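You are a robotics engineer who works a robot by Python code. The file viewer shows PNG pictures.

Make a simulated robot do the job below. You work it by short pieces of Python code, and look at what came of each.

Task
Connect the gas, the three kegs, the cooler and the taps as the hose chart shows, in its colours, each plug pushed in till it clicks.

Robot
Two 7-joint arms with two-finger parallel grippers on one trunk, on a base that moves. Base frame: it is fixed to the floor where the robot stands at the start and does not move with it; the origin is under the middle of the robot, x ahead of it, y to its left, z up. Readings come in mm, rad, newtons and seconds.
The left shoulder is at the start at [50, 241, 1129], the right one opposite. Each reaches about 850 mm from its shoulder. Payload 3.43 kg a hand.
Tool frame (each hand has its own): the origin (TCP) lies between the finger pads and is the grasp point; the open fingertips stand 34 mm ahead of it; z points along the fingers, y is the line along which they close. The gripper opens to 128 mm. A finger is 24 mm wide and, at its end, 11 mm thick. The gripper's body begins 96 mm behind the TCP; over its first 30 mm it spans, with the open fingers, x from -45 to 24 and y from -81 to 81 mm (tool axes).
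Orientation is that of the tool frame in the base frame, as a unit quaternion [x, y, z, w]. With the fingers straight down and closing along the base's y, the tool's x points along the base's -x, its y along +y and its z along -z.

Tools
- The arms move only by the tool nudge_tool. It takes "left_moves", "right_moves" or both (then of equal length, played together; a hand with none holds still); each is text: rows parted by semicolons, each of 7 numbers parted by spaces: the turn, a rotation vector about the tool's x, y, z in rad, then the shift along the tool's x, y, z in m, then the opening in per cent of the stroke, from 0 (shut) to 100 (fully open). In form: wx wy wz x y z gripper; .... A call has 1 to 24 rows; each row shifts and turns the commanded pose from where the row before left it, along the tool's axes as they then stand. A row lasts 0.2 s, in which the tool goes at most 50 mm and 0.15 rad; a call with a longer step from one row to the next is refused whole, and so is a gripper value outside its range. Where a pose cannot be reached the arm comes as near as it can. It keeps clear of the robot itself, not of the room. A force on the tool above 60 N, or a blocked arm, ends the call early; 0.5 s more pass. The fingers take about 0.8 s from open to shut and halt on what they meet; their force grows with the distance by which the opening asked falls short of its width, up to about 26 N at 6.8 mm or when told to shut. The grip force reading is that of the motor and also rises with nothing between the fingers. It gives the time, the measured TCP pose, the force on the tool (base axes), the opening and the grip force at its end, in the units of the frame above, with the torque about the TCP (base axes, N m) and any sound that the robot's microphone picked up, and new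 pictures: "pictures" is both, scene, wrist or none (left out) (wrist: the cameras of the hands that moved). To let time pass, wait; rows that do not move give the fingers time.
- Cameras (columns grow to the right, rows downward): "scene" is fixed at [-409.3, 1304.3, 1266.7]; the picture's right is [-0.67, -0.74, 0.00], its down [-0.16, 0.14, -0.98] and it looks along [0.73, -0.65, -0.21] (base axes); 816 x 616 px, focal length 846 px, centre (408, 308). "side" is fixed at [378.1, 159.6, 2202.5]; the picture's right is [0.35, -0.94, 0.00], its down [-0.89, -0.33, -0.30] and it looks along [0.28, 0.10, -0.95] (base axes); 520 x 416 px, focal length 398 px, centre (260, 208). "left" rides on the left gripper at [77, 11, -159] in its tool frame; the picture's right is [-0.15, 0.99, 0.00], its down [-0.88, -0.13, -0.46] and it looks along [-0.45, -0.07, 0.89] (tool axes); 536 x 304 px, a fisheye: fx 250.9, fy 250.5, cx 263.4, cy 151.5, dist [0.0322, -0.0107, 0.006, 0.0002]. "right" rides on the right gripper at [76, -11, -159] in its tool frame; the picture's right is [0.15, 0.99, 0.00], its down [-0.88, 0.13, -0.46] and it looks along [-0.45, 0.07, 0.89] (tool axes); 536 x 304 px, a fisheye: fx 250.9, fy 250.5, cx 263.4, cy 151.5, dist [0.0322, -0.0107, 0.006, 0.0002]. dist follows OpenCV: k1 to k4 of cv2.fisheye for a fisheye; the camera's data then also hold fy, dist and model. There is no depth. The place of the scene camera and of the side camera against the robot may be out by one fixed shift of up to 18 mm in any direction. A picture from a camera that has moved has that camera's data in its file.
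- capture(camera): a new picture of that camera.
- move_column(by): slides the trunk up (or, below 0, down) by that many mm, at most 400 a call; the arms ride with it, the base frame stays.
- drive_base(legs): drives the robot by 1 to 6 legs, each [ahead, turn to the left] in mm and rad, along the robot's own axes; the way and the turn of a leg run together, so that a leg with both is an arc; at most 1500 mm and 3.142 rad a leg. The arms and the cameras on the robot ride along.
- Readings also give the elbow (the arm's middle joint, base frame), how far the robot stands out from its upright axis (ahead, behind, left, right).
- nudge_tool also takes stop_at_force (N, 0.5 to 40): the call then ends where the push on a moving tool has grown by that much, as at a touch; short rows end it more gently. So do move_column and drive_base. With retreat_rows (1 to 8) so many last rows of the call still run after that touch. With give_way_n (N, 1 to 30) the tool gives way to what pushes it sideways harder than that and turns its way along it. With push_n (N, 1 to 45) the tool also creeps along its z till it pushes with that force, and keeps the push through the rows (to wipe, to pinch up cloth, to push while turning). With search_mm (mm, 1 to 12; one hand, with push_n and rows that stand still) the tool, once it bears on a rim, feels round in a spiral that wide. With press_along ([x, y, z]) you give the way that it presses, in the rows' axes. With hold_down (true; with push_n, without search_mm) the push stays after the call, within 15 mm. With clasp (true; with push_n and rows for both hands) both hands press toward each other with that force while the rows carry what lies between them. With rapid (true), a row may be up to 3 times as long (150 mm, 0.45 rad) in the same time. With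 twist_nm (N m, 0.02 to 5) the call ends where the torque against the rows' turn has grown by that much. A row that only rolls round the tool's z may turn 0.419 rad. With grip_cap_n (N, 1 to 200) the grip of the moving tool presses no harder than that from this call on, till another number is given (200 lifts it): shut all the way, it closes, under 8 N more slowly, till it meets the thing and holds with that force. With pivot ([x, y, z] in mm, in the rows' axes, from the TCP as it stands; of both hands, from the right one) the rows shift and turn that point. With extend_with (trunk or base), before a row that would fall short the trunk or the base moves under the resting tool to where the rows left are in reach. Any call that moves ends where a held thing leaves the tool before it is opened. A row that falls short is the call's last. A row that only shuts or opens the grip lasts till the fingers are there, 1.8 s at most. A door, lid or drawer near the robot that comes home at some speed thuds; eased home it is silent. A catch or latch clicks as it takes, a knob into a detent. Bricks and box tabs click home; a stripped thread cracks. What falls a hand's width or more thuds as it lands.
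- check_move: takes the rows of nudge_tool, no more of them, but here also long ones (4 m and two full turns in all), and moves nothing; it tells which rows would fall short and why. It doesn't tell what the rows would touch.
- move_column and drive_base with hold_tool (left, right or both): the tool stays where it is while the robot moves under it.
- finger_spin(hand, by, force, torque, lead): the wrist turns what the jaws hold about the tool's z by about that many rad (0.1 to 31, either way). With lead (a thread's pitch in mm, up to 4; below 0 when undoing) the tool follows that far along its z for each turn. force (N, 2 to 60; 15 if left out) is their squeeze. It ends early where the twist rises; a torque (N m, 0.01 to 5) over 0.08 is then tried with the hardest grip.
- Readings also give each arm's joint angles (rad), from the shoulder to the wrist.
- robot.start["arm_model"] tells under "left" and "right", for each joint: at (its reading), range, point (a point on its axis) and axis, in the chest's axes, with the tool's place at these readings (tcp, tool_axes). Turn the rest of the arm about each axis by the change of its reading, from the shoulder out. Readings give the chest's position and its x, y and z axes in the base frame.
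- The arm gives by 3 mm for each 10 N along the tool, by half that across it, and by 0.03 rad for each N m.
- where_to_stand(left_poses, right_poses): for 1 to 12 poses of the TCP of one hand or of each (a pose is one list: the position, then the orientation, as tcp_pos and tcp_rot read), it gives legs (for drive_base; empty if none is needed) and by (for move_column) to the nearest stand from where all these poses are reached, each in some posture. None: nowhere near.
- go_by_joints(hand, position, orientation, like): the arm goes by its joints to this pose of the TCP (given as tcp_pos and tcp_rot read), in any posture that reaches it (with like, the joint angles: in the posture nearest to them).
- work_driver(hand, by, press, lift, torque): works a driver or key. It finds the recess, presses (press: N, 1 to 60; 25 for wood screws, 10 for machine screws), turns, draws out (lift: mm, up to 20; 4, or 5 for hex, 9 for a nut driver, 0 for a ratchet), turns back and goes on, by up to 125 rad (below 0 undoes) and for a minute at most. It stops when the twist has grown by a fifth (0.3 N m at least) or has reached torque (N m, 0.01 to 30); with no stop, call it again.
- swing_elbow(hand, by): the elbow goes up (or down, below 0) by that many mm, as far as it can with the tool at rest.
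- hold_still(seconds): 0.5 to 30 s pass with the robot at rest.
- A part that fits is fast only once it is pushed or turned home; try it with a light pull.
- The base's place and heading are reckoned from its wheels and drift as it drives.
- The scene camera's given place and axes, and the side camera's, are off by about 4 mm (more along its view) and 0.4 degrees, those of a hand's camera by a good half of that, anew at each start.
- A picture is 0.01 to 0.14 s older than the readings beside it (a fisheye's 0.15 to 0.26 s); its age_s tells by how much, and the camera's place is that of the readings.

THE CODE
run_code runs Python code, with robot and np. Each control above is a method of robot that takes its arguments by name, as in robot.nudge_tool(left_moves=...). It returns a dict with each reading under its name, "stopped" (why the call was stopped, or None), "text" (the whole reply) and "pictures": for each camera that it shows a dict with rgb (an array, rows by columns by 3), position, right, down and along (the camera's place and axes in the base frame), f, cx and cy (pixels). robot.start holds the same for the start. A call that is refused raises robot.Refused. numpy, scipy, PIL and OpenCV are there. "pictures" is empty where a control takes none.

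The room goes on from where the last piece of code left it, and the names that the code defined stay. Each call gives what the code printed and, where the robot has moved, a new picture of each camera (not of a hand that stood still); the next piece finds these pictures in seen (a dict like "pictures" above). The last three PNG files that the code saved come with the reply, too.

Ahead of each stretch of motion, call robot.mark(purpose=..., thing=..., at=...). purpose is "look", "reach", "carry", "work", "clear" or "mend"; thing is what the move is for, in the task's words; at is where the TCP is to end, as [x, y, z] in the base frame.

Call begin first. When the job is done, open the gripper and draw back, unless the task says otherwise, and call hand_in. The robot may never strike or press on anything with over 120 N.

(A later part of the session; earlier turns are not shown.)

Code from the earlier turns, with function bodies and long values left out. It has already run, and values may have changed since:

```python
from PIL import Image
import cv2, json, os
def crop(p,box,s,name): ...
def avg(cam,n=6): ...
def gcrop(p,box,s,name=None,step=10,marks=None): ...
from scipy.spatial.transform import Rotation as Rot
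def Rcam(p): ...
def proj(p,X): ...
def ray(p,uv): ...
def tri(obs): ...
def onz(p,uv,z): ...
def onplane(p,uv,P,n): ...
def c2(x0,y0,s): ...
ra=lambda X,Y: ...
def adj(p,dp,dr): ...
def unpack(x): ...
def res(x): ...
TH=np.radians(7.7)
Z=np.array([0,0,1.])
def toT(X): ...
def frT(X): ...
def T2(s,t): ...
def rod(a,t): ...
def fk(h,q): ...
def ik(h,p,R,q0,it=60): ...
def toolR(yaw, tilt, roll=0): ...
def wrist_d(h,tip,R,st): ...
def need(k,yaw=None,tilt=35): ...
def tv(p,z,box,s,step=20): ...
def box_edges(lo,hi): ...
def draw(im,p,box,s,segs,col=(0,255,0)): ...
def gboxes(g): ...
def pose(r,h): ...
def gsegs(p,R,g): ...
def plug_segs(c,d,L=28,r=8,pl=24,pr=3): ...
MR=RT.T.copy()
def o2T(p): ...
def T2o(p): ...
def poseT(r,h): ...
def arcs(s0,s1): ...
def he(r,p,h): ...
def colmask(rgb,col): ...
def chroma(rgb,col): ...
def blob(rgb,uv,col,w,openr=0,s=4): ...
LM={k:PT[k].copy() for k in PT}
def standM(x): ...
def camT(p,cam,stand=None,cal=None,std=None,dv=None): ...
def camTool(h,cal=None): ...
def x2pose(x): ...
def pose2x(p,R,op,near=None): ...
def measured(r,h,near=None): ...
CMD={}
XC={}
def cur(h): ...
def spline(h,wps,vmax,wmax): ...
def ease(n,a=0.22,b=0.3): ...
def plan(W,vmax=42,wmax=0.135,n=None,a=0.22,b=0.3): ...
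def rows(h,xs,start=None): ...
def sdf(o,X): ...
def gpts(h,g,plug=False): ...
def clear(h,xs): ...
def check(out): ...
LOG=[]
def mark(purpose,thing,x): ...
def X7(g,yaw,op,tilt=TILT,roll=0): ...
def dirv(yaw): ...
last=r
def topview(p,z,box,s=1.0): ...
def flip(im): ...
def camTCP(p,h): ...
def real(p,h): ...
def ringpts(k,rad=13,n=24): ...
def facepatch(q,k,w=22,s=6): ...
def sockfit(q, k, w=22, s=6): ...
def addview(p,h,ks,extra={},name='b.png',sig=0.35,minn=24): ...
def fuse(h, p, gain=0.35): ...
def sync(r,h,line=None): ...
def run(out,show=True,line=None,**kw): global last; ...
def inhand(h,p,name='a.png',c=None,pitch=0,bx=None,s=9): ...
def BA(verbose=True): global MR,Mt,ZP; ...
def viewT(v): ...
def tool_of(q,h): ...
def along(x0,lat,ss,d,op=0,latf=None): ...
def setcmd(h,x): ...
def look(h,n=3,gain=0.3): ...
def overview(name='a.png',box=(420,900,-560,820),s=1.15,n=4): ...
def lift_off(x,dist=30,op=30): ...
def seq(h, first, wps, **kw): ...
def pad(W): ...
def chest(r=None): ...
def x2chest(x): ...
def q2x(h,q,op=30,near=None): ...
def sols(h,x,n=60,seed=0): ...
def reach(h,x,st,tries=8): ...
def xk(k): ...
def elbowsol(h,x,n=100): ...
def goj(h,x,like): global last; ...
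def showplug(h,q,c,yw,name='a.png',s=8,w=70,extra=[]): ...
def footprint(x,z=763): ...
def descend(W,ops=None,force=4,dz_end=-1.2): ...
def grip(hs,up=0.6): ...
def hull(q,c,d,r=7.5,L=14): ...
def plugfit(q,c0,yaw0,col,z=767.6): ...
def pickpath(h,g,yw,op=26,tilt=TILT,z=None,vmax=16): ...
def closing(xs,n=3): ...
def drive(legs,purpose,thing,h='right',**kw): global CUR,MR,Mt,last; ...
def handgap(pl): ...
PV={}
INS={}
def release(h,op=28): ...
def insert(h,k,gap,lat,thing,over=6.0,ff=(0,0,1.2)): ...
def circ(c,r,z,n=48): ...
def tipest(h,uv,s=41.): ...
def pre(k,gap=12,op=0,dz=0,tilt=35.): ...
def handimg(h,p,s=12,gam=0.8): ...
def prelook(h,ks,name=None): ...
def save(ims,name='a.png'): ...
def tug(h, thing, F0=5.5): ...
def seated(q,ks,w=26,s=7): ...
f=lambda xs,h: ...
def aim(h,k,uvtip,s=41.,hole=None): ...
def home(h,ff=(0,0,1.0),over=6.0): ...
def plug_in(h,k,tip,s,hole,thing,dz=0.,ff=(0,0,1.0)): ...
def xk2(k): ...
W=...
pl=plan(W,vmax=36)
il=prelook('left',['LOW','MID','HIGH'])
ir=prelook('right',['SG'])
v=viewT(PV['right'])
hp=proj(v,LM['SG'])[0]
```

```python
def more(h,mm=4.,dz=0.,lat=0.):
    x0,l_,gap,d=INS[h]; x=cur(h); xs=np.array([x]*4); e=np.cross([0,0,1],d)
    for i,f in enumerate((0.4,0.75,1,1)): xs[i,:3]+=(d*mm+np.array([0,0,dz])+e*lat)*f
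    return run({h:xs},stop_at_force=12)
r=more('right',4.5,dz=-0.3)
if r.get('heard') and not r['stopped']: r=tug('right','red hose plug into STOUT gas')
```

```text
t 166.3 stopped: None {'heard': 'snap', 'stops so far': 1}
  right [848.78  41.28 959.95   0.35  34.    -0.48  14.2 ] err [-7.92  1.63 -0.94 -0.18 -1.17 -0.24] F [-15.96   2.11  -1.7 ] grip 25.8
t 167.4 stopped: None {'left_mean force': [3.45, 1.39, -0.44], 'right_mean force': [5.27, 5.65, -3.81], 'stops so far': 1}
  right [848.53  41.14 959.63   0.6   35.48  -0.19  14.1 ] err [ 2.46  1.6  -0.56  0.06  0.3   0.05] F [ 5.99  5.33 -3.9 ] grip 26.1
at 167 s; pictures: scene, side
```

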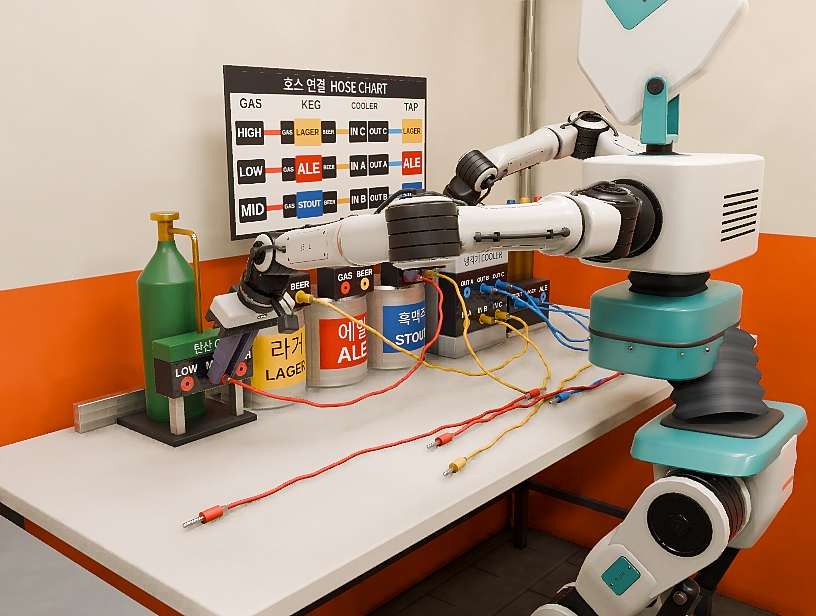

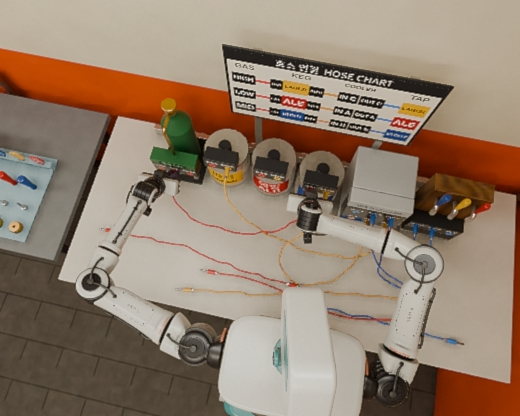

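```python
a,b=overview('a.png',box=(420,860,-300,800),s=1.3,n=6)
Image.fromarray(gcrop(b,(410,330,630,480),6,step=10)).save('b.png')
Image.fromarray(gcrop(a,(190,240,370,320),8,step=10)).save('c.png')
```

```text
at 167 s; pictures: a.png, b.png, c.png
```

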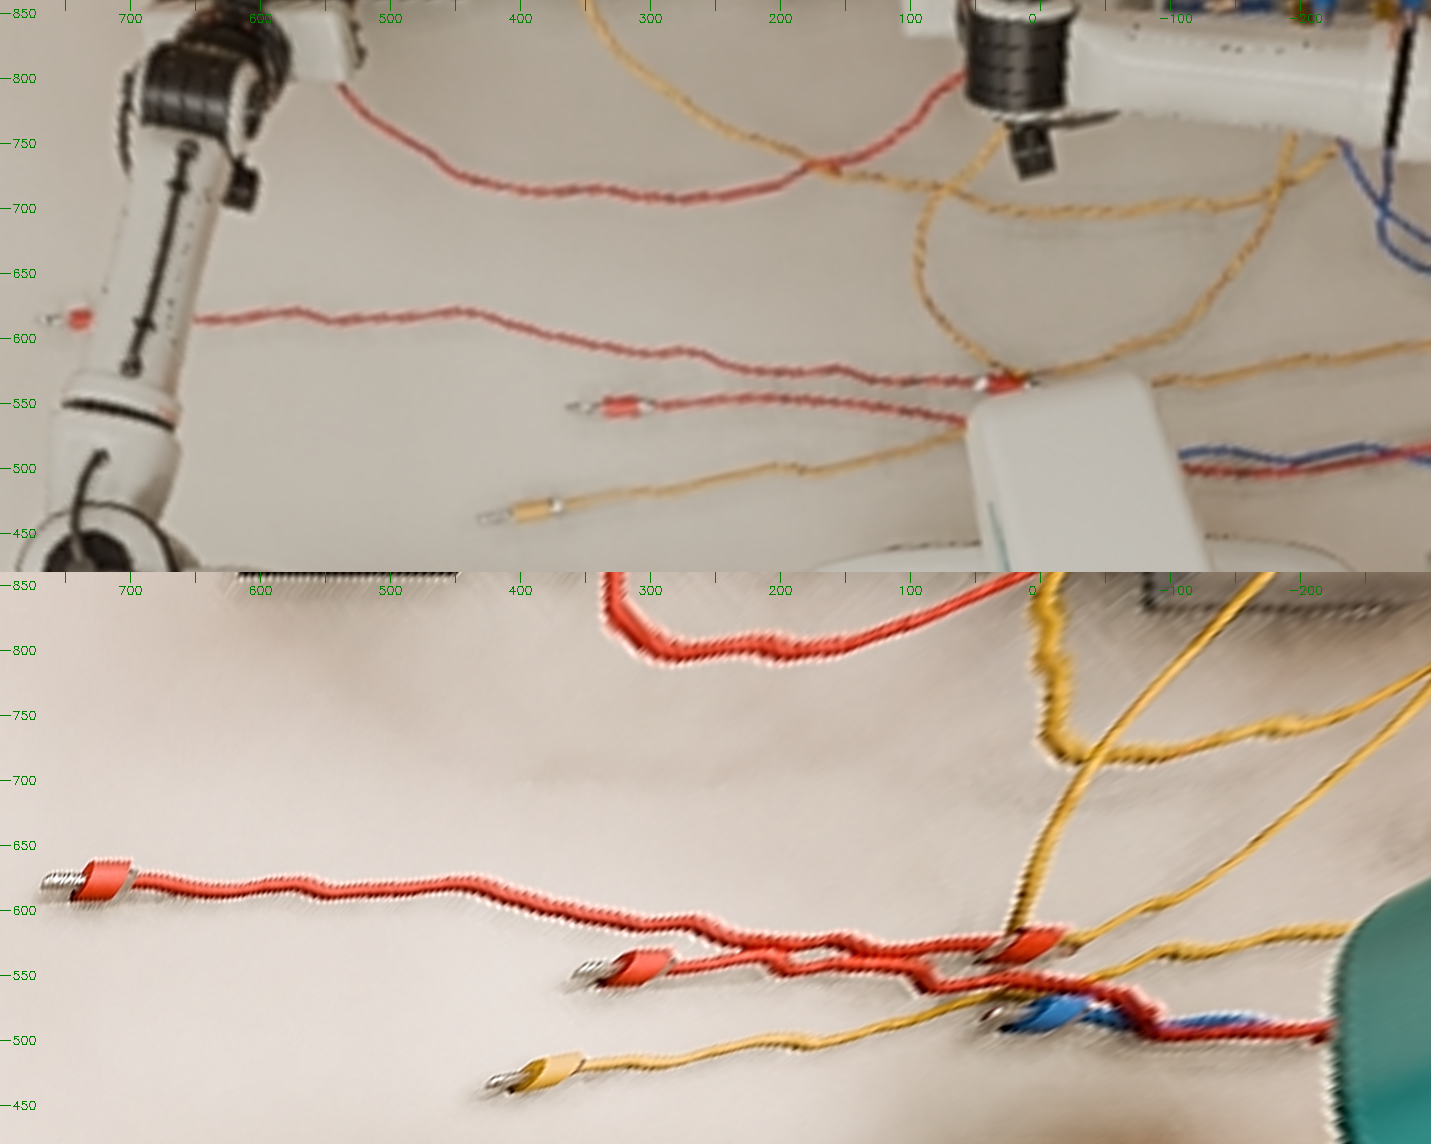

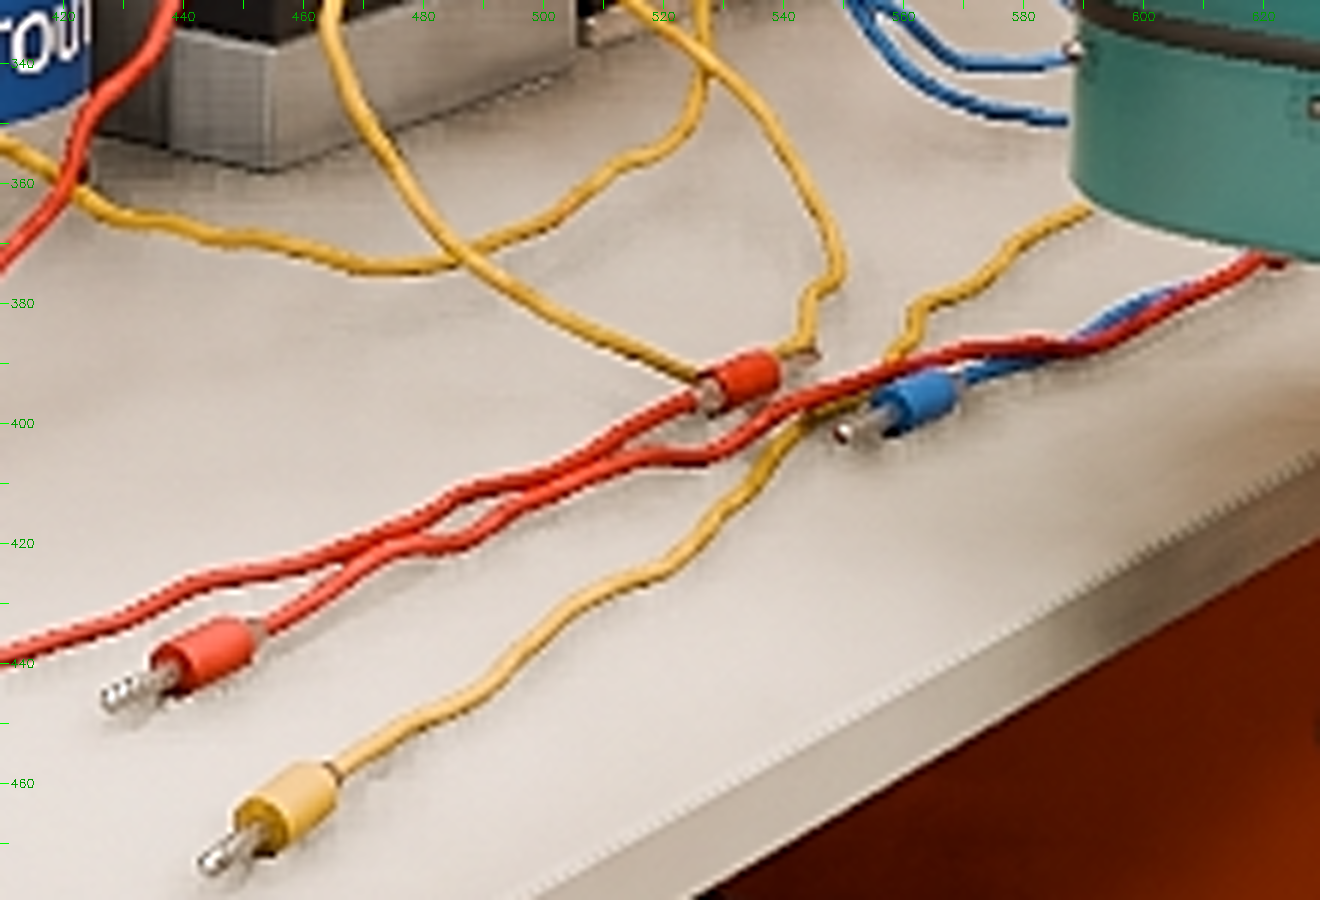

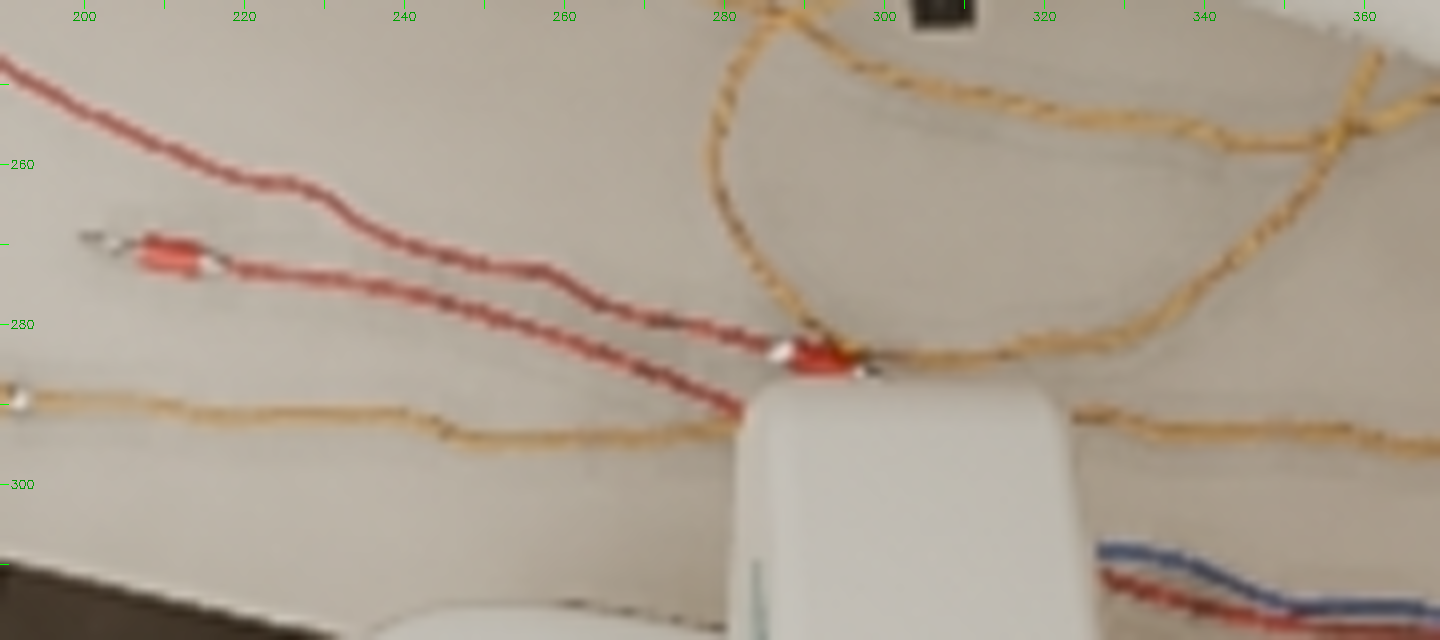

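```python
LM['R2R']=np.array([585,170,768.6]); LM['R3R']=np.array([536,-374,768.6]); LM['Y3R']=np.array([602,-384,768.6])
need={'left':['R3L','LOW','R2L','HIGH','LG','R2R','Y3L','AB'],'right':['R3R','AG','Y3R','IA','B3L','B3R','OA','TA']}
c=o2T(last['chest position']); h0=np.degrees(last['robot x, y, heading'][2]-TH); print(c,h0)
import time; t0=time.time()
for L_ in (-30,-45,-60):
    for hd in (5,8,11,14):
        m=np.radians((h0+hd)/2); st=(c[0]+L_*np.cos(m),c[1]+L_*np.sin(m),hd,1129)
        print(L_,hd,np.round(st[:2]),'missing',{h:[k for k in need[h] if reach(h,xk2(k),st) is None] for h in need})
print(time.time()-t0)
```

```text
[ 277.21   13.71 1128.6 ] 1.6392120606324192
-30 5 [247.  12.] missing {'left': ['R3L'], 'right': ['R3R', 'AG']}
-30 8 [247.  11.] missing {'left': ['R3L', 'Y3L'], 'right': ['R3R']}
-30 11 [247.  10.] missing {'left': ['Y3L'], 'right': ['R3R', 'B3L']}
-30 14 [247.  10.] missing {'left': ['Y3L'], 'right': ['R3R', 'B3L']}
-45 5 [232.  11.] missing {'left': ['R3L', 'Y3L'], 'right': ['AG']}
-45 8 [232.  10.] missing {'left': ['Y3L'], 'right': ['R3R', 'AG']}
-45 11 [232.   9.] missing {'left': ['Y3L'], 'right': ['R3R']}
-45 14 [233.   8.] missing {'left': [], 'right': ['R3R', 'B3L']}
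-60 5 [217.  10.] missing {'left': ['Y3L'], 'right': ['AG']}
-60 8 [217.   9.] missing {'left': ['Y3L'], 'right': ['AG']}
-60 11 [218.   7.] missing {'left': [], 'right': ['R3R']}
-60 14 [218.   6.] missing {'left': [], 'right': ['R3R']}
3.221644163131714
at 167 s; pictures: none, as the robot has not moved
```

```python
def wts(h,xs):
    P=[]
    for x in xs:
        p,R=x2pose(x); P.append([float(v) for v in np.r_[T2o(p),Rot.from_matrix(MR.T@R).as_quat()]])
    return robot.where_to_stand(**{h+'_poses':P})
for h,k,yw in (('right','R3R',-75),('left','R3L',90),('left','Y3L',98),('right','B3L',90),('right','B3R',-90)):
    for tl in (15,25,35,45,55):
        x=X7(LM[k],yw,0,tl); r_=wts(h,[x])
        print(h,k,tl,{kk:r_[kk] for kk in ('legs','by') if kk in r_}, [None if (q_:=reach(h,x,st)) is None else np.round(q_,1).tolist() for st in ((277,13,1.6,1129),(262,12,8,1129))])
```

```text
right R3R 15 {'legs': [], 'by': 100.0} [None, None]
right R3R 25 {'legs': [], 'by': 100.0} [None, None]
right R3R 35 {'legs': [], 'by': 100.0} [None, None]
right R3R 45 {'legs': [], 'by': 0.0} [None, None]
right R3R 55 {'legs': [], 'by': 0.0} [[1.5, 0.6, -2.5, 2.4, -2.2, 2.0, 0.3], [1.5, 0.7, -2.5, 2.4, -2.2, 2.0, 0.3]]
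left R3L 15 {'legs': [], 'by': 0.0} [[1.3, 1.1, -1.7, 2.4, 1.1, -1.7, 2.9], [1.3, 1.0, -1.7, 2.3, 1.2, -1.7, 2.8]]
left R3L 25 {'legs': [], 'by': 0.0} [[1.1, 1.0, -1.5, 2.4, 1.0, -2.0, 3.0], [1.3, 0.8, -1.7, 2.3, 1.1, -1.8, 2.9]]
left R3L 35 {'legs': [], 'by': -100.0} [[1.7, 0.6, -2.3, 2.3, 1.3, -1.6, -3.0], None]
left R3L 45 {'legs': [], 'by': -100.0} [[1.5, 0.5, -2.2, 2.2, 1.3, -1.9, -2.9], None]
left R3L 55 {'legs': [], 'by': -200.0} [[1.4, 0.3, -2.2, 2.1, 1.4, -2.0, -2.8], [1.5, 0.2, -2.3, 2.0, 1.4, -1.9, -3.0]]
left Y3L 15 {'legs': [], 'by': 100.0} [None, None]
left Y3L 25 {'legs': [], 'by': 100.0} [None, [1.3, 1.2, -1.8, 2.5, 1.0, -1.8, 3.0]]
left Y3L 35 {'legs': [], 'by': 100.0} [None, [1.8, 0.7, -2.5, 2.4, 1.2, -1.5, -3.0]]
left Y3L 45 {'legs': [], 'by': 100.0} [[1.4, 0.8, -2.2, 2.4, 1.1, -1.9, -2.8], [1.5, 0.7, -2.2, 2.3, 1.2, -1.9, -2.9]]
left Y3L 55 {'legs': [[0.0, 0.785], [-106.1, 0.0], [0.0, -0.785]], 'by': 0.0} [[1.4, 0.6, -2.3, 2.3, 1.3, -2.0, -2.7], [1.4, 0.5, -2.3, 2.2, 1.3, -2.0, -2.8]]
right B3L 15 {'legs': [], 'by': 0.0} [[1.4, 0.4, -1.9, 2.4, -2.1, 1.2, -2.7], [1.4, 0.6, -1.9, 2.4, -2.1, 1.2, -2.6]]
right B3L 25 {'legs': [], 'by': 0.0} [[1.4, 0.6, -1.9, 2.5, -2.2, 1.0, -2.7], None]
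right B3L 35 {'legs': [], 'by': 0.0} [[1.3, 0.8, -2.0, 2.5, -2.3, 0.8, -2.9], None]
right B3L 45 {'legs': [], 'by': 0.0} [[1.2, 1.0, -2.0, 2.4, -2.4, 0.5, -3.0], [1.2, 1.1, -2.0, 2.5, -2.5, 0.5, -2.9]]
right B3L 55 {'legs': [], 'by': 0.0} [[1.3, 1.0, -2.2, 2.4, -2.5, 0.2, -3.0], [1.2, 1.2, -2.1, 2.4, -2.6, 0.2, -2.9]]
right B3R 15 {'legs': [], 'by': 0.0} [[1.6, 2.1, -2.0, 2.2, -2.1, 1.3, -1.3], [1.6, 2.2, -1.9, 2.2, -2.1, 1.3, -1.3]]
right B3R 25 {'legs': [], 'by': 0.0} [[1.6, 2.0, -2.0, 2.3, -2.3, 1.4, -1.1], [1.6, 2.2, -2.0, 2.3, -2.3, 1.4, -1.1]]
right B3R 35 {'legs': [], 'by': 0.0} [[1.5, 1.9, -2.2, 2.4, -2.5, 1.6, -0.8], [1.5, 2.0, -2.2, 2.4, -2.5, 1.5, -0.8]]
right B3R 45 {'legs': [], 'by': 0.0} [[1.5, 1.7, -2.3, 2.4, -2.7, 1.7, -0.6], [1.5, 1.8, -2.3, 2.4, -2.7, 1.7, -0.6]]
right B3R 55 {'legs': [], 'by': 0.0} [[1.5, 1.4, -2.4, 2.3, -2.7, 1.9, -0.3], [1.5, 1.6, -2.4, 2.3, -2.7, 1.8, -0.3]]
at 167 s; pictures: scene, side
```

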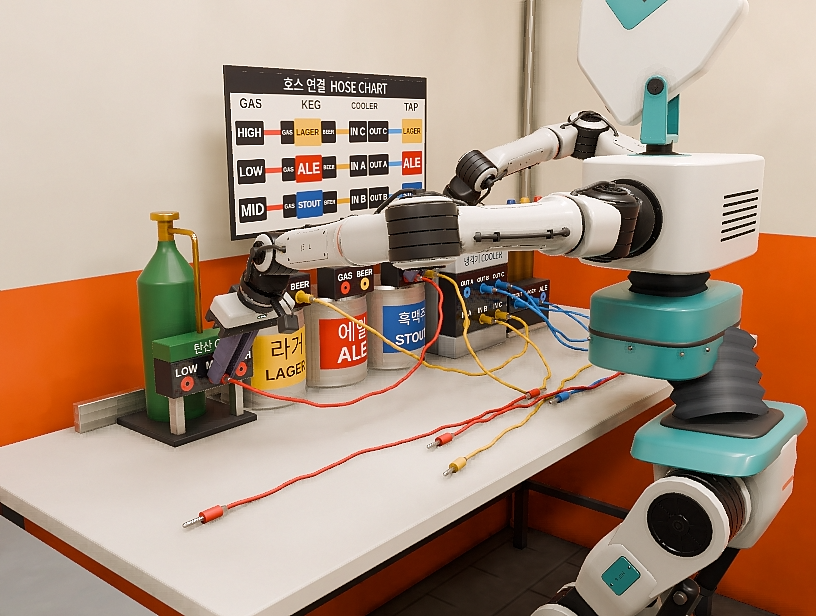

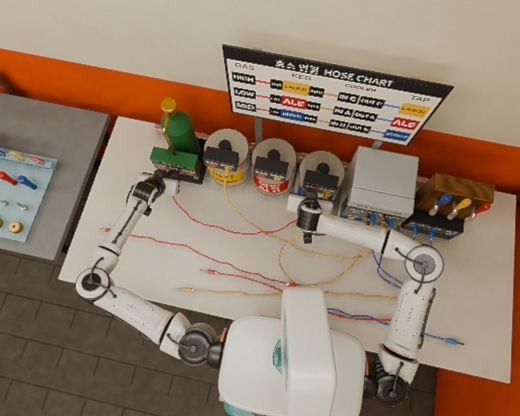

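```python
def hyp(x,st):
    c=o2T(last['chest position']); h0=last['robot x, y, heading'][2]-TH
    dth=h0-np.radians(st[2]); y=x.copy(); y[:3]=c+rod(Z,dth)@(x[:3]-np.array([st[0],st[1],st[3]])); y[3]+=np.degrees(dth); return y
def longrows(h,xs):
    p,R=CMD[h]; p=o2T(p); R=MR@R; out=[]
    for x in xs:
        p2,R2=x2pose(x); w=Rot.from_matrix(R.T@R2).as_rotvec(); t=R.T@(p2-p)/1000
        out.append(' '.join('%.5f'%v for v in np.r_[w,t])+' 20'); p,R=p2,R2
    return '; '.join(out)
def test(h,xs,st):
    t=robot.check_move(**{h+'_moves':longrows(h,[hyp(x,st) for x in xs])})['text']; return t
def up_(x,dz=90): y=x.copy(); y[2]+=dz; return y
def pathk(a_,b_,tl=35):
    A=xk2(a_); A[4]=tl; B=pre(b_,-34,tilt=tl); P_=pre(b_,60,tilt=tl); return [up_(A),A,up_(A),P_,B]
for st in [(277,13,1.6,1229),(270,12,8,1200),(270,12,8,1229),(255,11,9,1200),(255,11,9,1229)]:
    print('==',st)
    for h,a_,b_ in (('left','R3L','LOW'),('right','R3R','AG'),('left','Y3L','AB'),('right','Y3R','IA'),('right','B3L','OA'),('right','B3R','TA')):
        xs=[X7([700,400 if h=='left' else -100,950],0,20)]+pathk(a_,b_)
        print(h,a_,b_,test(h,xs,st)[:230].replace('\n',' | '))
```

```text
== (277, 13, 1.6, 1229)
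left R3L LOW left hand would fall short: row 2, 3, 4 (row 2: joint 4 at its end (1 is at the shoulder); short by 131.0 mm and 1.082 rad; another posture of the arm reaches the last pose; with extend_with the robot looks for a place from which 
right R3R AG right hand would fall short: row 2, 4, 5, 6 (row 2: joint 4 at its end (1 is at the shoulder); short by 231.0 mm and 0.96 rad; no clear posture reaches the last pose from here; it does with the tool turned by [0.209, 0.035, 0.157]
left Y3L AB left hand would fall short: row 2, 3, 4, 5 (row 2: joint 4 at its end (1 is at the shoulder); short by 181.0 mm and 1.344 rad; another posture of the arm reaches the last pose; with extend_with the robot looks for a place from whi
right Y3R IA every row is in reach
right B3L OA right hand would fall short: row 2, 3 (row 2: joint 4 at its end (1 is at the shoulder); short by 174.0 mm and 1.274 rad; another posture of the arm reaches the last pose; with extend_with the robot looks for a place from which th
right B3R TA right hand would fall short: row 2, 3, 4, 5 (row 2: joint 4 at its end (1 is at the shoulder); short by 404.0 mm and 1.361 rad; another posture of the arm reaches the last pose; with extend_with the robot looks for a place from wh
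== (270, 12, 8, 1200)
left R3L LOW left hand would fall short: row 2, 4 (row 2: joint 6, 7 at its end (1 is at the shoulder); short by 6.0 mm and 0.052 rad; another posture of the arm reaches the last pose; with extend_with the robot looks for a place from which th
right R3R AG right hand would fall short: row 2, 3, 4, 5 (row 2: joint 4 at its end (1 is at the shoulder); short by 306.0 mm and 1.292 rad; another posture of the arm reaches the last pose; with extend_with the robot looks for a place from wh
left Y3L AB left hand would fall short: row 2, 3, 4, 5, 6 (row 2: joint 4 at its end (1 is at the shoulder); short by 147.0 mm and 1.082 rad; the last pose is in reach with the trunk moved by -100.0 mm; with extend_with the robot looks for a 
right Y3R IA right hand would fall short: row 2 (row 2: joint 4 at its end (1 is at the shoulder); short by 283.0 mm and 1.379 rad; another posture of the arm reaches the last pose; with extend_with the robot looks for a place from which the r
right B3L OA right hand would fall short: row 2, 3, 4, 5 (row 2: joint 4 at its end (1 is at the shoulder); short by 212.0 mm and 1.553 rad; another posture of the arm reaches the last pose; with extend_with the robot looks for a place from wh
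right B3R TA right hand would fall short: row 2, 3, 4, 5 (row 2: joint 4 at its end (1 is at the shoulder); short by 462.0 mm and 1.553 rad; another posture of the arm reaches the last pose; with extend_with the robot looks for a place from wh
== (270, 12, 8, 1229)
left R3L LOW every row is in reach
right R3R AG right hand would fall short: row 2, 3, 4, 5 (row 2: joint 4 at its end (1 is at the shoulder); short by 293.0 mm and 1.239 rad; another posture of the arm reaches the last pose; with extend_with the robot looks for a place from wh
left Y3L AB left hand would fall short: row 2, 4, 6 (row 2: joint 6, 7 at its end (1 is at the shoulder); short by 7.0 mm and 0.052 rad; the last pose is in reach with the trunk moved by -100.0 mm; with extend_with the robot looks for a place
right Y3R IA right hand would fall short: row 2 (row 2: joint 4 at its end (1 is at the shoulder); short by 254.0 mm and 1.239 rad; another posture of the arm reaches the last pose; with extend_with the robot looks for a place from which the r
right B3L OA right hand would fall short: row 2, 3, 4, 5 (row 2: joint 4 at its end (1 is at the shoulder); short by 205.0 mm and 1.501 rad; another posture of the arm reaches the last pose; with extend_with the robot looks for a place from wh
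right B3R TA right hand would fall short: row 2, 3, 4, 5 (row 2: joint 4 at its end (1 is at the shoulder); short by 451.0 mm and 1.518 rad; another posture of the arm reaches the last pose; with extend_with the robot looks for a place from wh
== (255, 11, 9, 1200)
left R3L LOW every row is in reach
right R3R AG right hand would fall short: row 2, 3, 4, 5 (row 2: joint 4 at its end (1 is at the shoulder); short by 287.0 mm and 1.204 rad; another posture of the arm reaches the last pose; with extend_with the robot looks for a place from wh
left Y3L AB left hand would fall short: row 2, 4, 6 (row 2: joint 6, 7 at its end (1 is at the shoulder); short by 6.0 mm and 0.035 rad; the last pose is in reach with the trunk moved by -100.0 mm; with extend_with the robot looks for a place
right Y3R IA right hand would fall short: row 2 (row 2: joint 4 at its end (1 is at the shoulder); short by 235.0 mm and 1.134 rad; another posture of the arm reaches the last pose; with extend_with the robot looks for a place from which the r
right B3L OA right hand would fall short: row 2, 3, 4, 5 (row 2: joint 4 at its end (1 is at the shoulder); short by 201.0 mm and 1.484 rad; another posture of the arm reaches the last pose; with extend_with the robot looks for a place from wh
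right B3R TA right hand would fall short: row 2, 3, 4, 5 (row 2: joint 4 at its end (1 is at the shoulder); short by 445.0 mm and 1.501 rad; another posture of the arm reaches the last pose; with extend_with the robot looks for a place from wh
== (255, 11, 9, 1229)
left R3L LOW every row is in reach
right R3R AG right hand would fall short: row 2, 3, 4, 5 (row 2: joint 4 at its end (1 is at the shoulder); short by 266.0 mm and 1.1 rad; another posture of the arm reaches the last pose; with extend_with the robot looks for a place from whic
left Y3L AB left hand would fall short: row 6 (row 6: the arm would meet the other arm; short by 62.0 mm and 0.0 rad; the last pose is in reach with the trunk moved by 100.0 mm; with extend_with the robot looks for a place from which the rows
right Y3R IA every row is in reach
right B3L OA right hand would fall short: row 2, 3, 4, 5 (row 2: joint 4 at its end (1 is at the shoulder); short by 192.0 mm and 1.414 rad; another posture of the arm reaches the last pose; with extend_with the robot looks for a place from wh
right B3R TA right hand would fall short: row 2, 3, 4, 5 (row 2: joint 4 at its end (1 is at the shoulder); short by 431.0 mm and 1.449 rad; another posture of the arm reaches the last pose; with extend_with the robot looks for a place from wh
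at 167 s; pictures: scene, side
```

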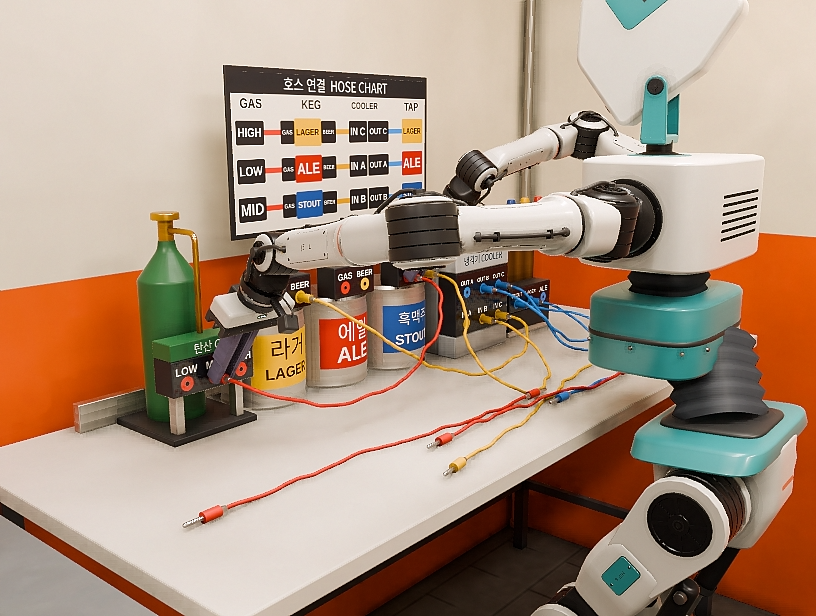

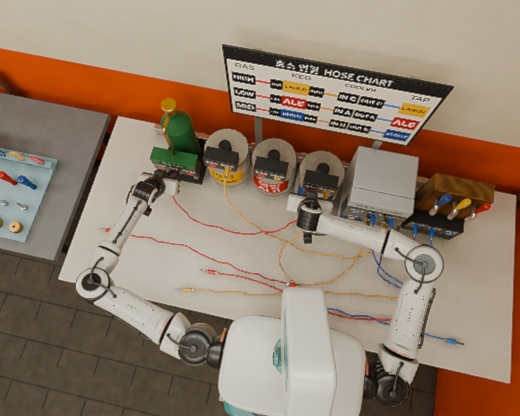

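```python
def wd(h,x,st):
    u,v,hd,zc=st; cR=rod(Z,np.radians(hd)); p,R=x2pose(x); p=cR.T@(p-[u,v,zc]); R=cR.T@R
    return round(np.linalg.norm(p-R[:,2]*237-np.array([50,241 if h=='left' else -241,0])))
import re
def short(t): 
    m=re.search(r'short: (row [\d, ]+) \((row \d+: [^;(]*)[^;]*; short by ([^;]*)',t); return 'OK' if 'every row' in t else (' '.join(m.groups()) if m else t[:150])
PATHS={
 ('left','R3L','LOW'):[X7([740,500,870],20,20),X7([610,400,815],70,20),up_(xk2('R3L'),22),xk2('R3L'),X7([570,380,815],80,20),X7([680,540,880],30,20),pre('LOW',14),pre('LOW',-34)],
 ('right','R3R','AG'):[X7([740,-60,950],-20,20),X7([640,-290,850],-55,20),up_(xk2('R3R'),22),xk2('R3R'),X7([560,-350,800],-70,20),X7([650,-150,900],-45,20),X7([720,150,980],-10,20),pre('AG',14),pre('AG',-34)],
 ('left','Y3L','AB'):[X7([740,400,920],20,20),X7([580,420,825],70,20),up_(xk2('Y3L'),22),xk2('Y3L'),X7([510,400,800],85,20),X7([640,330,900],50,20),X7([760,220,960],10,20)],
 ('right','Y3R','IA'):[X7([740,-60,950],-20,20),X7([660,-290,860],-55,20),up_(xk2('Y3R'),22),xk2('Y3R'),X7([590,-340,810],-70,20),X7([680,-150,870],-25,20),pre('IA',14),pre('IA',-34)],
 ('right','B3R','TA'):[X7([720,-200,900],-20,20),X7([600,-480,840],-55,20),up_(xk2('B3R'),22),xk2('B3R'),X7([540,-520,800],-70,20),X7([680,-480,870],-25,20),pre('TA',14),pre('TA',-34)],
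 ('right','B3L','OA'):[X7([720,-200,900],10,20),X7([620,-20,830],60,20),up_(xk2('B3L'),22),xk2('B3L'),X7([560,0,800],75,20),X7([680,-100,900],25,20),pre('OA',14),pre('OA',-34)]}
for st in [(277,13,1.6,1229),(270,12,8,1229),(255,11,9,1200),(255,11,9,1229),(240,10,10,1229),(240,10,10,1200),(225,9,12,1229)]:
    print('==',st)
    for (h,a_,b_),xs in PATHS.items(): print('  ',h,a_,b_,short(test(h,xs,st)),[wd(h,x,st) for x in xs])
```

```text
== (277, 13, 1.6, 1229)
   left R3L LOW OK [362, 305, 325, 340, 296, 332, 488, 522]
   right R3R AG row 8, 9 row 8: the arm would meet the robot's body 56.0 mm and 0.105 rad [346, 276, 271, 288, 271, 298, 467, 546, 577]
   left Y3L AB OK [302, 276, 276, 293, 272, 249, 298]
   right Y3R IA OK [346, 286, 328, 343, 285, 285, 351, 391]
   right B3R TA OK [275, 275, 312, 327, 297, 311, 420, 456]
   right B3L OA OK [257, 283, 291, 308, 289, 240, 322, 365]
== (270, 12, 8, 1229)
   left R3L LOW OK [387, 332, 350, 364, 322, 355, 511, 546]
   right R3R AG OK [327, 259, 259, 278, 259, 281, 452, 529, 559]
   left Y3L AB OK [333, 303, 298, 314, 296, 280, 331]
   right Y3R IA OK [327, 269, 314, 330, 271, 268, 333, 373]
   right B3R TA OK [257, 266, 306, 322, 291, 303, 410, 445]
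   right B3L OA row 6 row 6: joint 4 at its end  48.0 mm and 0.244 rad [240, 268, 278, 295, 275, 222, 303, 346]
== (255, 11, 9, 1200)
   left R3L LOW OK [394, 333, 348, 361, 322, 361, 518, 554]
   right R3R AG OK [331, 252, 243, 260, 243, 278, 456, 534, 564]
   left Y3L AB OK [345, 303, 292, 307, 291, 288, 347]
   right Y3R IA OK [331, 264, 304, 318, 259, 262, 328, 370]
   right B3R TA row 2 row 2: joint 4 at its end  163.0 mm and 0.332 rad [256, 256, 292, 306, 277, 298, 407, 443]
   right B3L OA row 6 row 6: joint 4 at its end  86.0 mm and 0.436 rad [239, 258, 263, 279, 261, 219, 304, 348]
== (255, 11, 9, 1229)
   left R3L LOW OK [403, 348, 365, 378, 338, 369, 525, 561]
   right R3R AG OK [335, 268, 266, 284, 265, 288, 457, 535, 566]
   left Y3L AB OK [351, 318, 312, 327, 310, 298, 350]
   right Y3R IA OK [335, 278, 322, 337, 278, 276, 342, 382]
   right B3R TA OK [266, 273, 311, 327, 297, 310, 418, 453]
   right B3L OA OK [250, 275, 284, 301, 282, 231, 312, 356]
== (240, 10, 10, 1229)
   left R3L LOW OK [419, 364, 380, 393, 354, 385, 540, 577]
   right R3R AG OK [343, 276, 272, 290, 272, 295, 462, 542, 573]
   left Y3L AB OK [369, 334, 326, 341, 324, 315, 369]
   right Y3R IA OK [343, 287, 330, 345, 286, 283, 351, 391]
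   right B3R TA OK [275, 280, 317, 333, 303, 317, 426, 462]
   right B3L OA OK [260, 283, 290, 307, 289, 241, 322, 366]
== (240, 10, 10, 1200)
   left R3L LOW OK [411, 350, 364, 376, 339, 376, 533, 570]
   right R3R AG OK [339, 261, 250, 267, 251, 286, 461, 540, 571]
   left Y3L AB OK [364, 319, 307, 321, 306, 307, 366]
   right Y3R IA OK [339, 273, 312, 326, 267, 271, 337, 379]
   right B3R TA OK [266, 264, 298, 312, 284, 306, 415, 452]
   right B3L OA OK [249, 266, 270, 285, 269, 229, 314, 359]
== (225, 9, 12, 1229)
   left R3L LOW OK [439, 385, 398, 411, 374, 404, 558, 596]
   right R3R AG OK [347, 281, 277, 294, 277, 299, 463, 544, 576]
   left Y3L AB OK [392, 354, 343, 358, 343, 337, 392]
   right Y3R IA OK [347, 293, 336, 351, 291, 288, 356, 397]
   right B3R TA OK [281, 286, 322, 337, 307, 324, 432, 469]
   right B3L OA OK [266, 288, 294, 311, 293, 246, 328, 372]
at 167 s; pictures: scene, side
```

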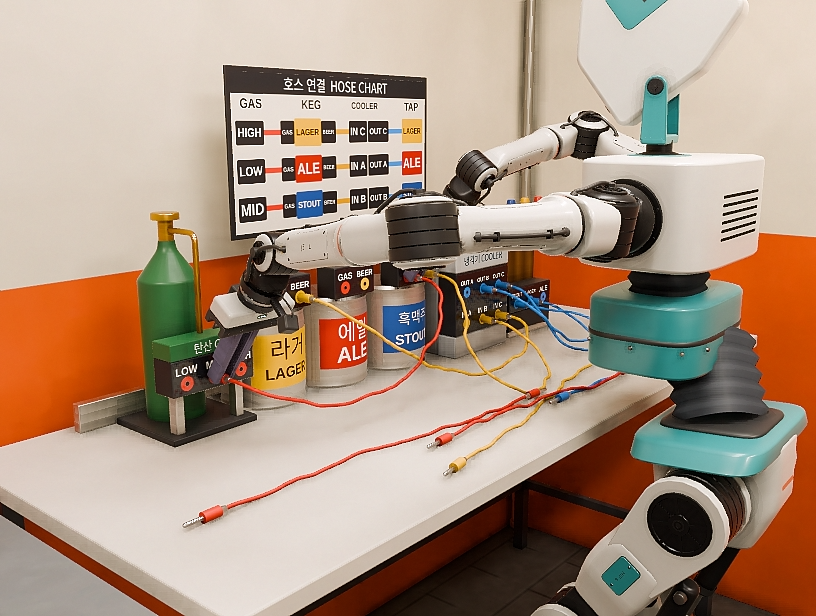

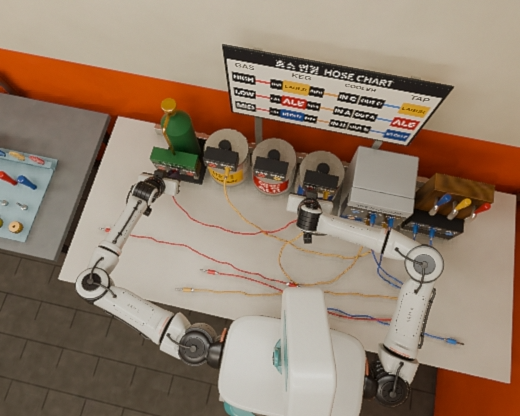

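```python
pl={}
for h in ('left','right'):
    rl=release(h); pl[h]=seq(h,rl,[lift_off(rl[-1],45,28)],vmax=18)
pl=pad(pl); check(pl)
mark('clear','red hose plugs in MID and STOUT gas',pl['left'][-1]); r=run(pl)
p0=T2o(x2pose(cur('right'))[0])
robot.mark(purpose='reach',thing='red hose for LOW to ALE gas',at=[float(v) for v in np.round(p0+[0,0,100],1)])
r=robot.move_column(by=100); last=r; LOG.append(r)
for h in ('left','right'): sync(r,h); print(h,XC[h])
print(r['stopped'],r['chest position'],r['chest axes'],r['text'][:300])
```

```text
left 5 rows {'finger': (5.7, 'gaspanel', 1), 'body': (79.7, 'pipe', 0), 'cam': (174.4, 'gaspanel', 0)}
right 5 rows {'finger': (2.7, 'headS', 1), 'body': (105.7, 'headS', 0), 'cam': (181.9, 'headS', 1)}
every row is in reach
t 170.9 stopped: None {'stops so far': 1}
  left [821.47 527.89 897.29   0.27  34.76  -0.03  28.6 ] err [ 0.5   0.08 -0.76  0.23 -0.23  0.03] F [-0.24  0.44  0.4 ] grip 0.1
  right [820.22  40.18 995.94   0.52  35.21  -0.39  28.6 ] err [ 0.08  0.73 -1.04 -0.01  0.03 -0.15] F [ 0.65 -0.39  0.1 ] grip 0.1
left [821.83 529.32 996.52   0.18  34.82  -0.2   28.  ]
right [ 821.06   39.09 1095.04    0.47   35.13   -0.36   28.  ]
None [276.2, 51.3, 1227.5] [[0.9856, 0.1691, -0.0002], [-0.1691, 0.9856, -0.0001], [0.0002, 0.0002, 1.0]] time_s: 172.6
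left_tcp_pos: [726.6, 634.9, 1024.7]
left_tcp_rot: [-0.067, 0.952, 0.02, 0.299]
left_ft_force: [0.0, 0.2, 0.8]
left_ft_torque: [-0.02, 0.02, -0.01]
left_finger_gap: 28.6
left_grasp_force: 0.1
left_joint angles: [1.854, 1.435, -1.918, 1.649, 1.477, -0.902, 0.225]
left_elbow: [292.9, 607
at 173 s; pictures: scene, right, left, side
```

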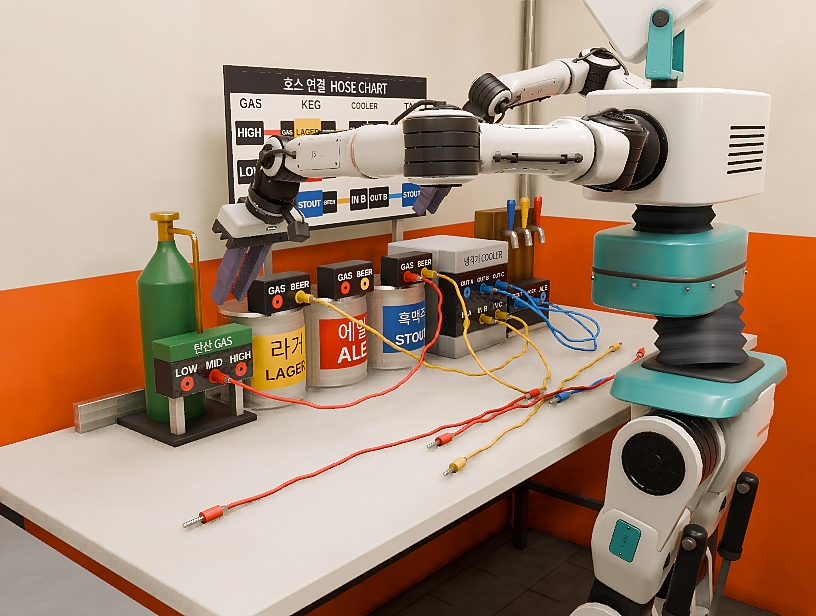

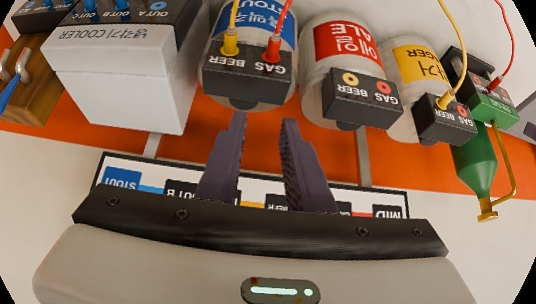

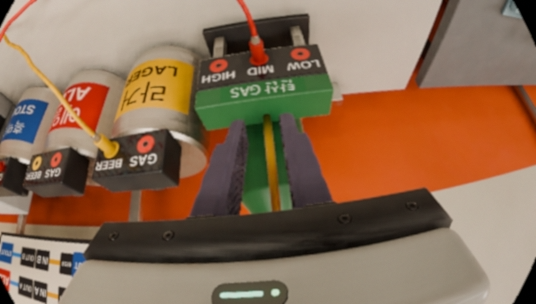

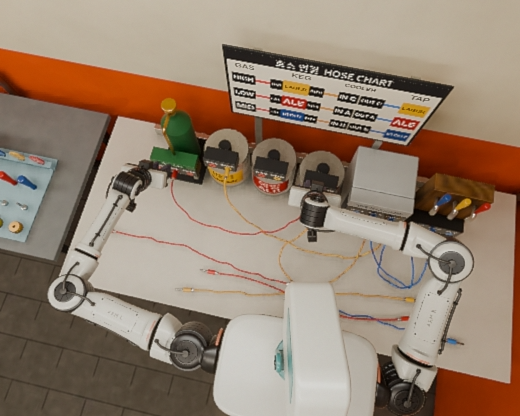

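```python
r=drive([[-28,0.14]],'reach','red hose for LOW to ALE gas')
ims=[]
for h in ('left','right'):
    p,q=look(h,gain=0); im=np.ascontiguousarray(q['rgb'].astype(np.uint8)); im=cv2.resize(im,None,fx=2.5,fy=2.5,interpolation=cv2.INTER_CUBIC)
    for k in ('LOW','HIGH','LG','AG','AB','IA','OA','TA'):
        c_=proj(q,LM[k])[0]; cv2.circle(im,tuple(((c_+0.5)*2.5).astype(int).tolist()),4,(0,255,0),1)
    ims.append(im)
Image.fromarray(np.vstack(ims)).save('a.png')
```

```text
left [717.18 595.94 997.49   8.17  34.85  -0.17  28.  ] 28.6 [1.855, 1.435, -1.916, 1.649, 1.478, -0.906, 0.225]
right [ 784.29  111.56 1096.99    8.4    35.38   -0.35   28.  ] 28.6 [2.046, 0.171, -1.81, 1.688, -1.745, 1.349, -1.571]
174.1 None None [ 249.26    8.7  1226.4 ] 9.889804310516274
at 174 s; pictures: scene, right, left, side, a.png
```

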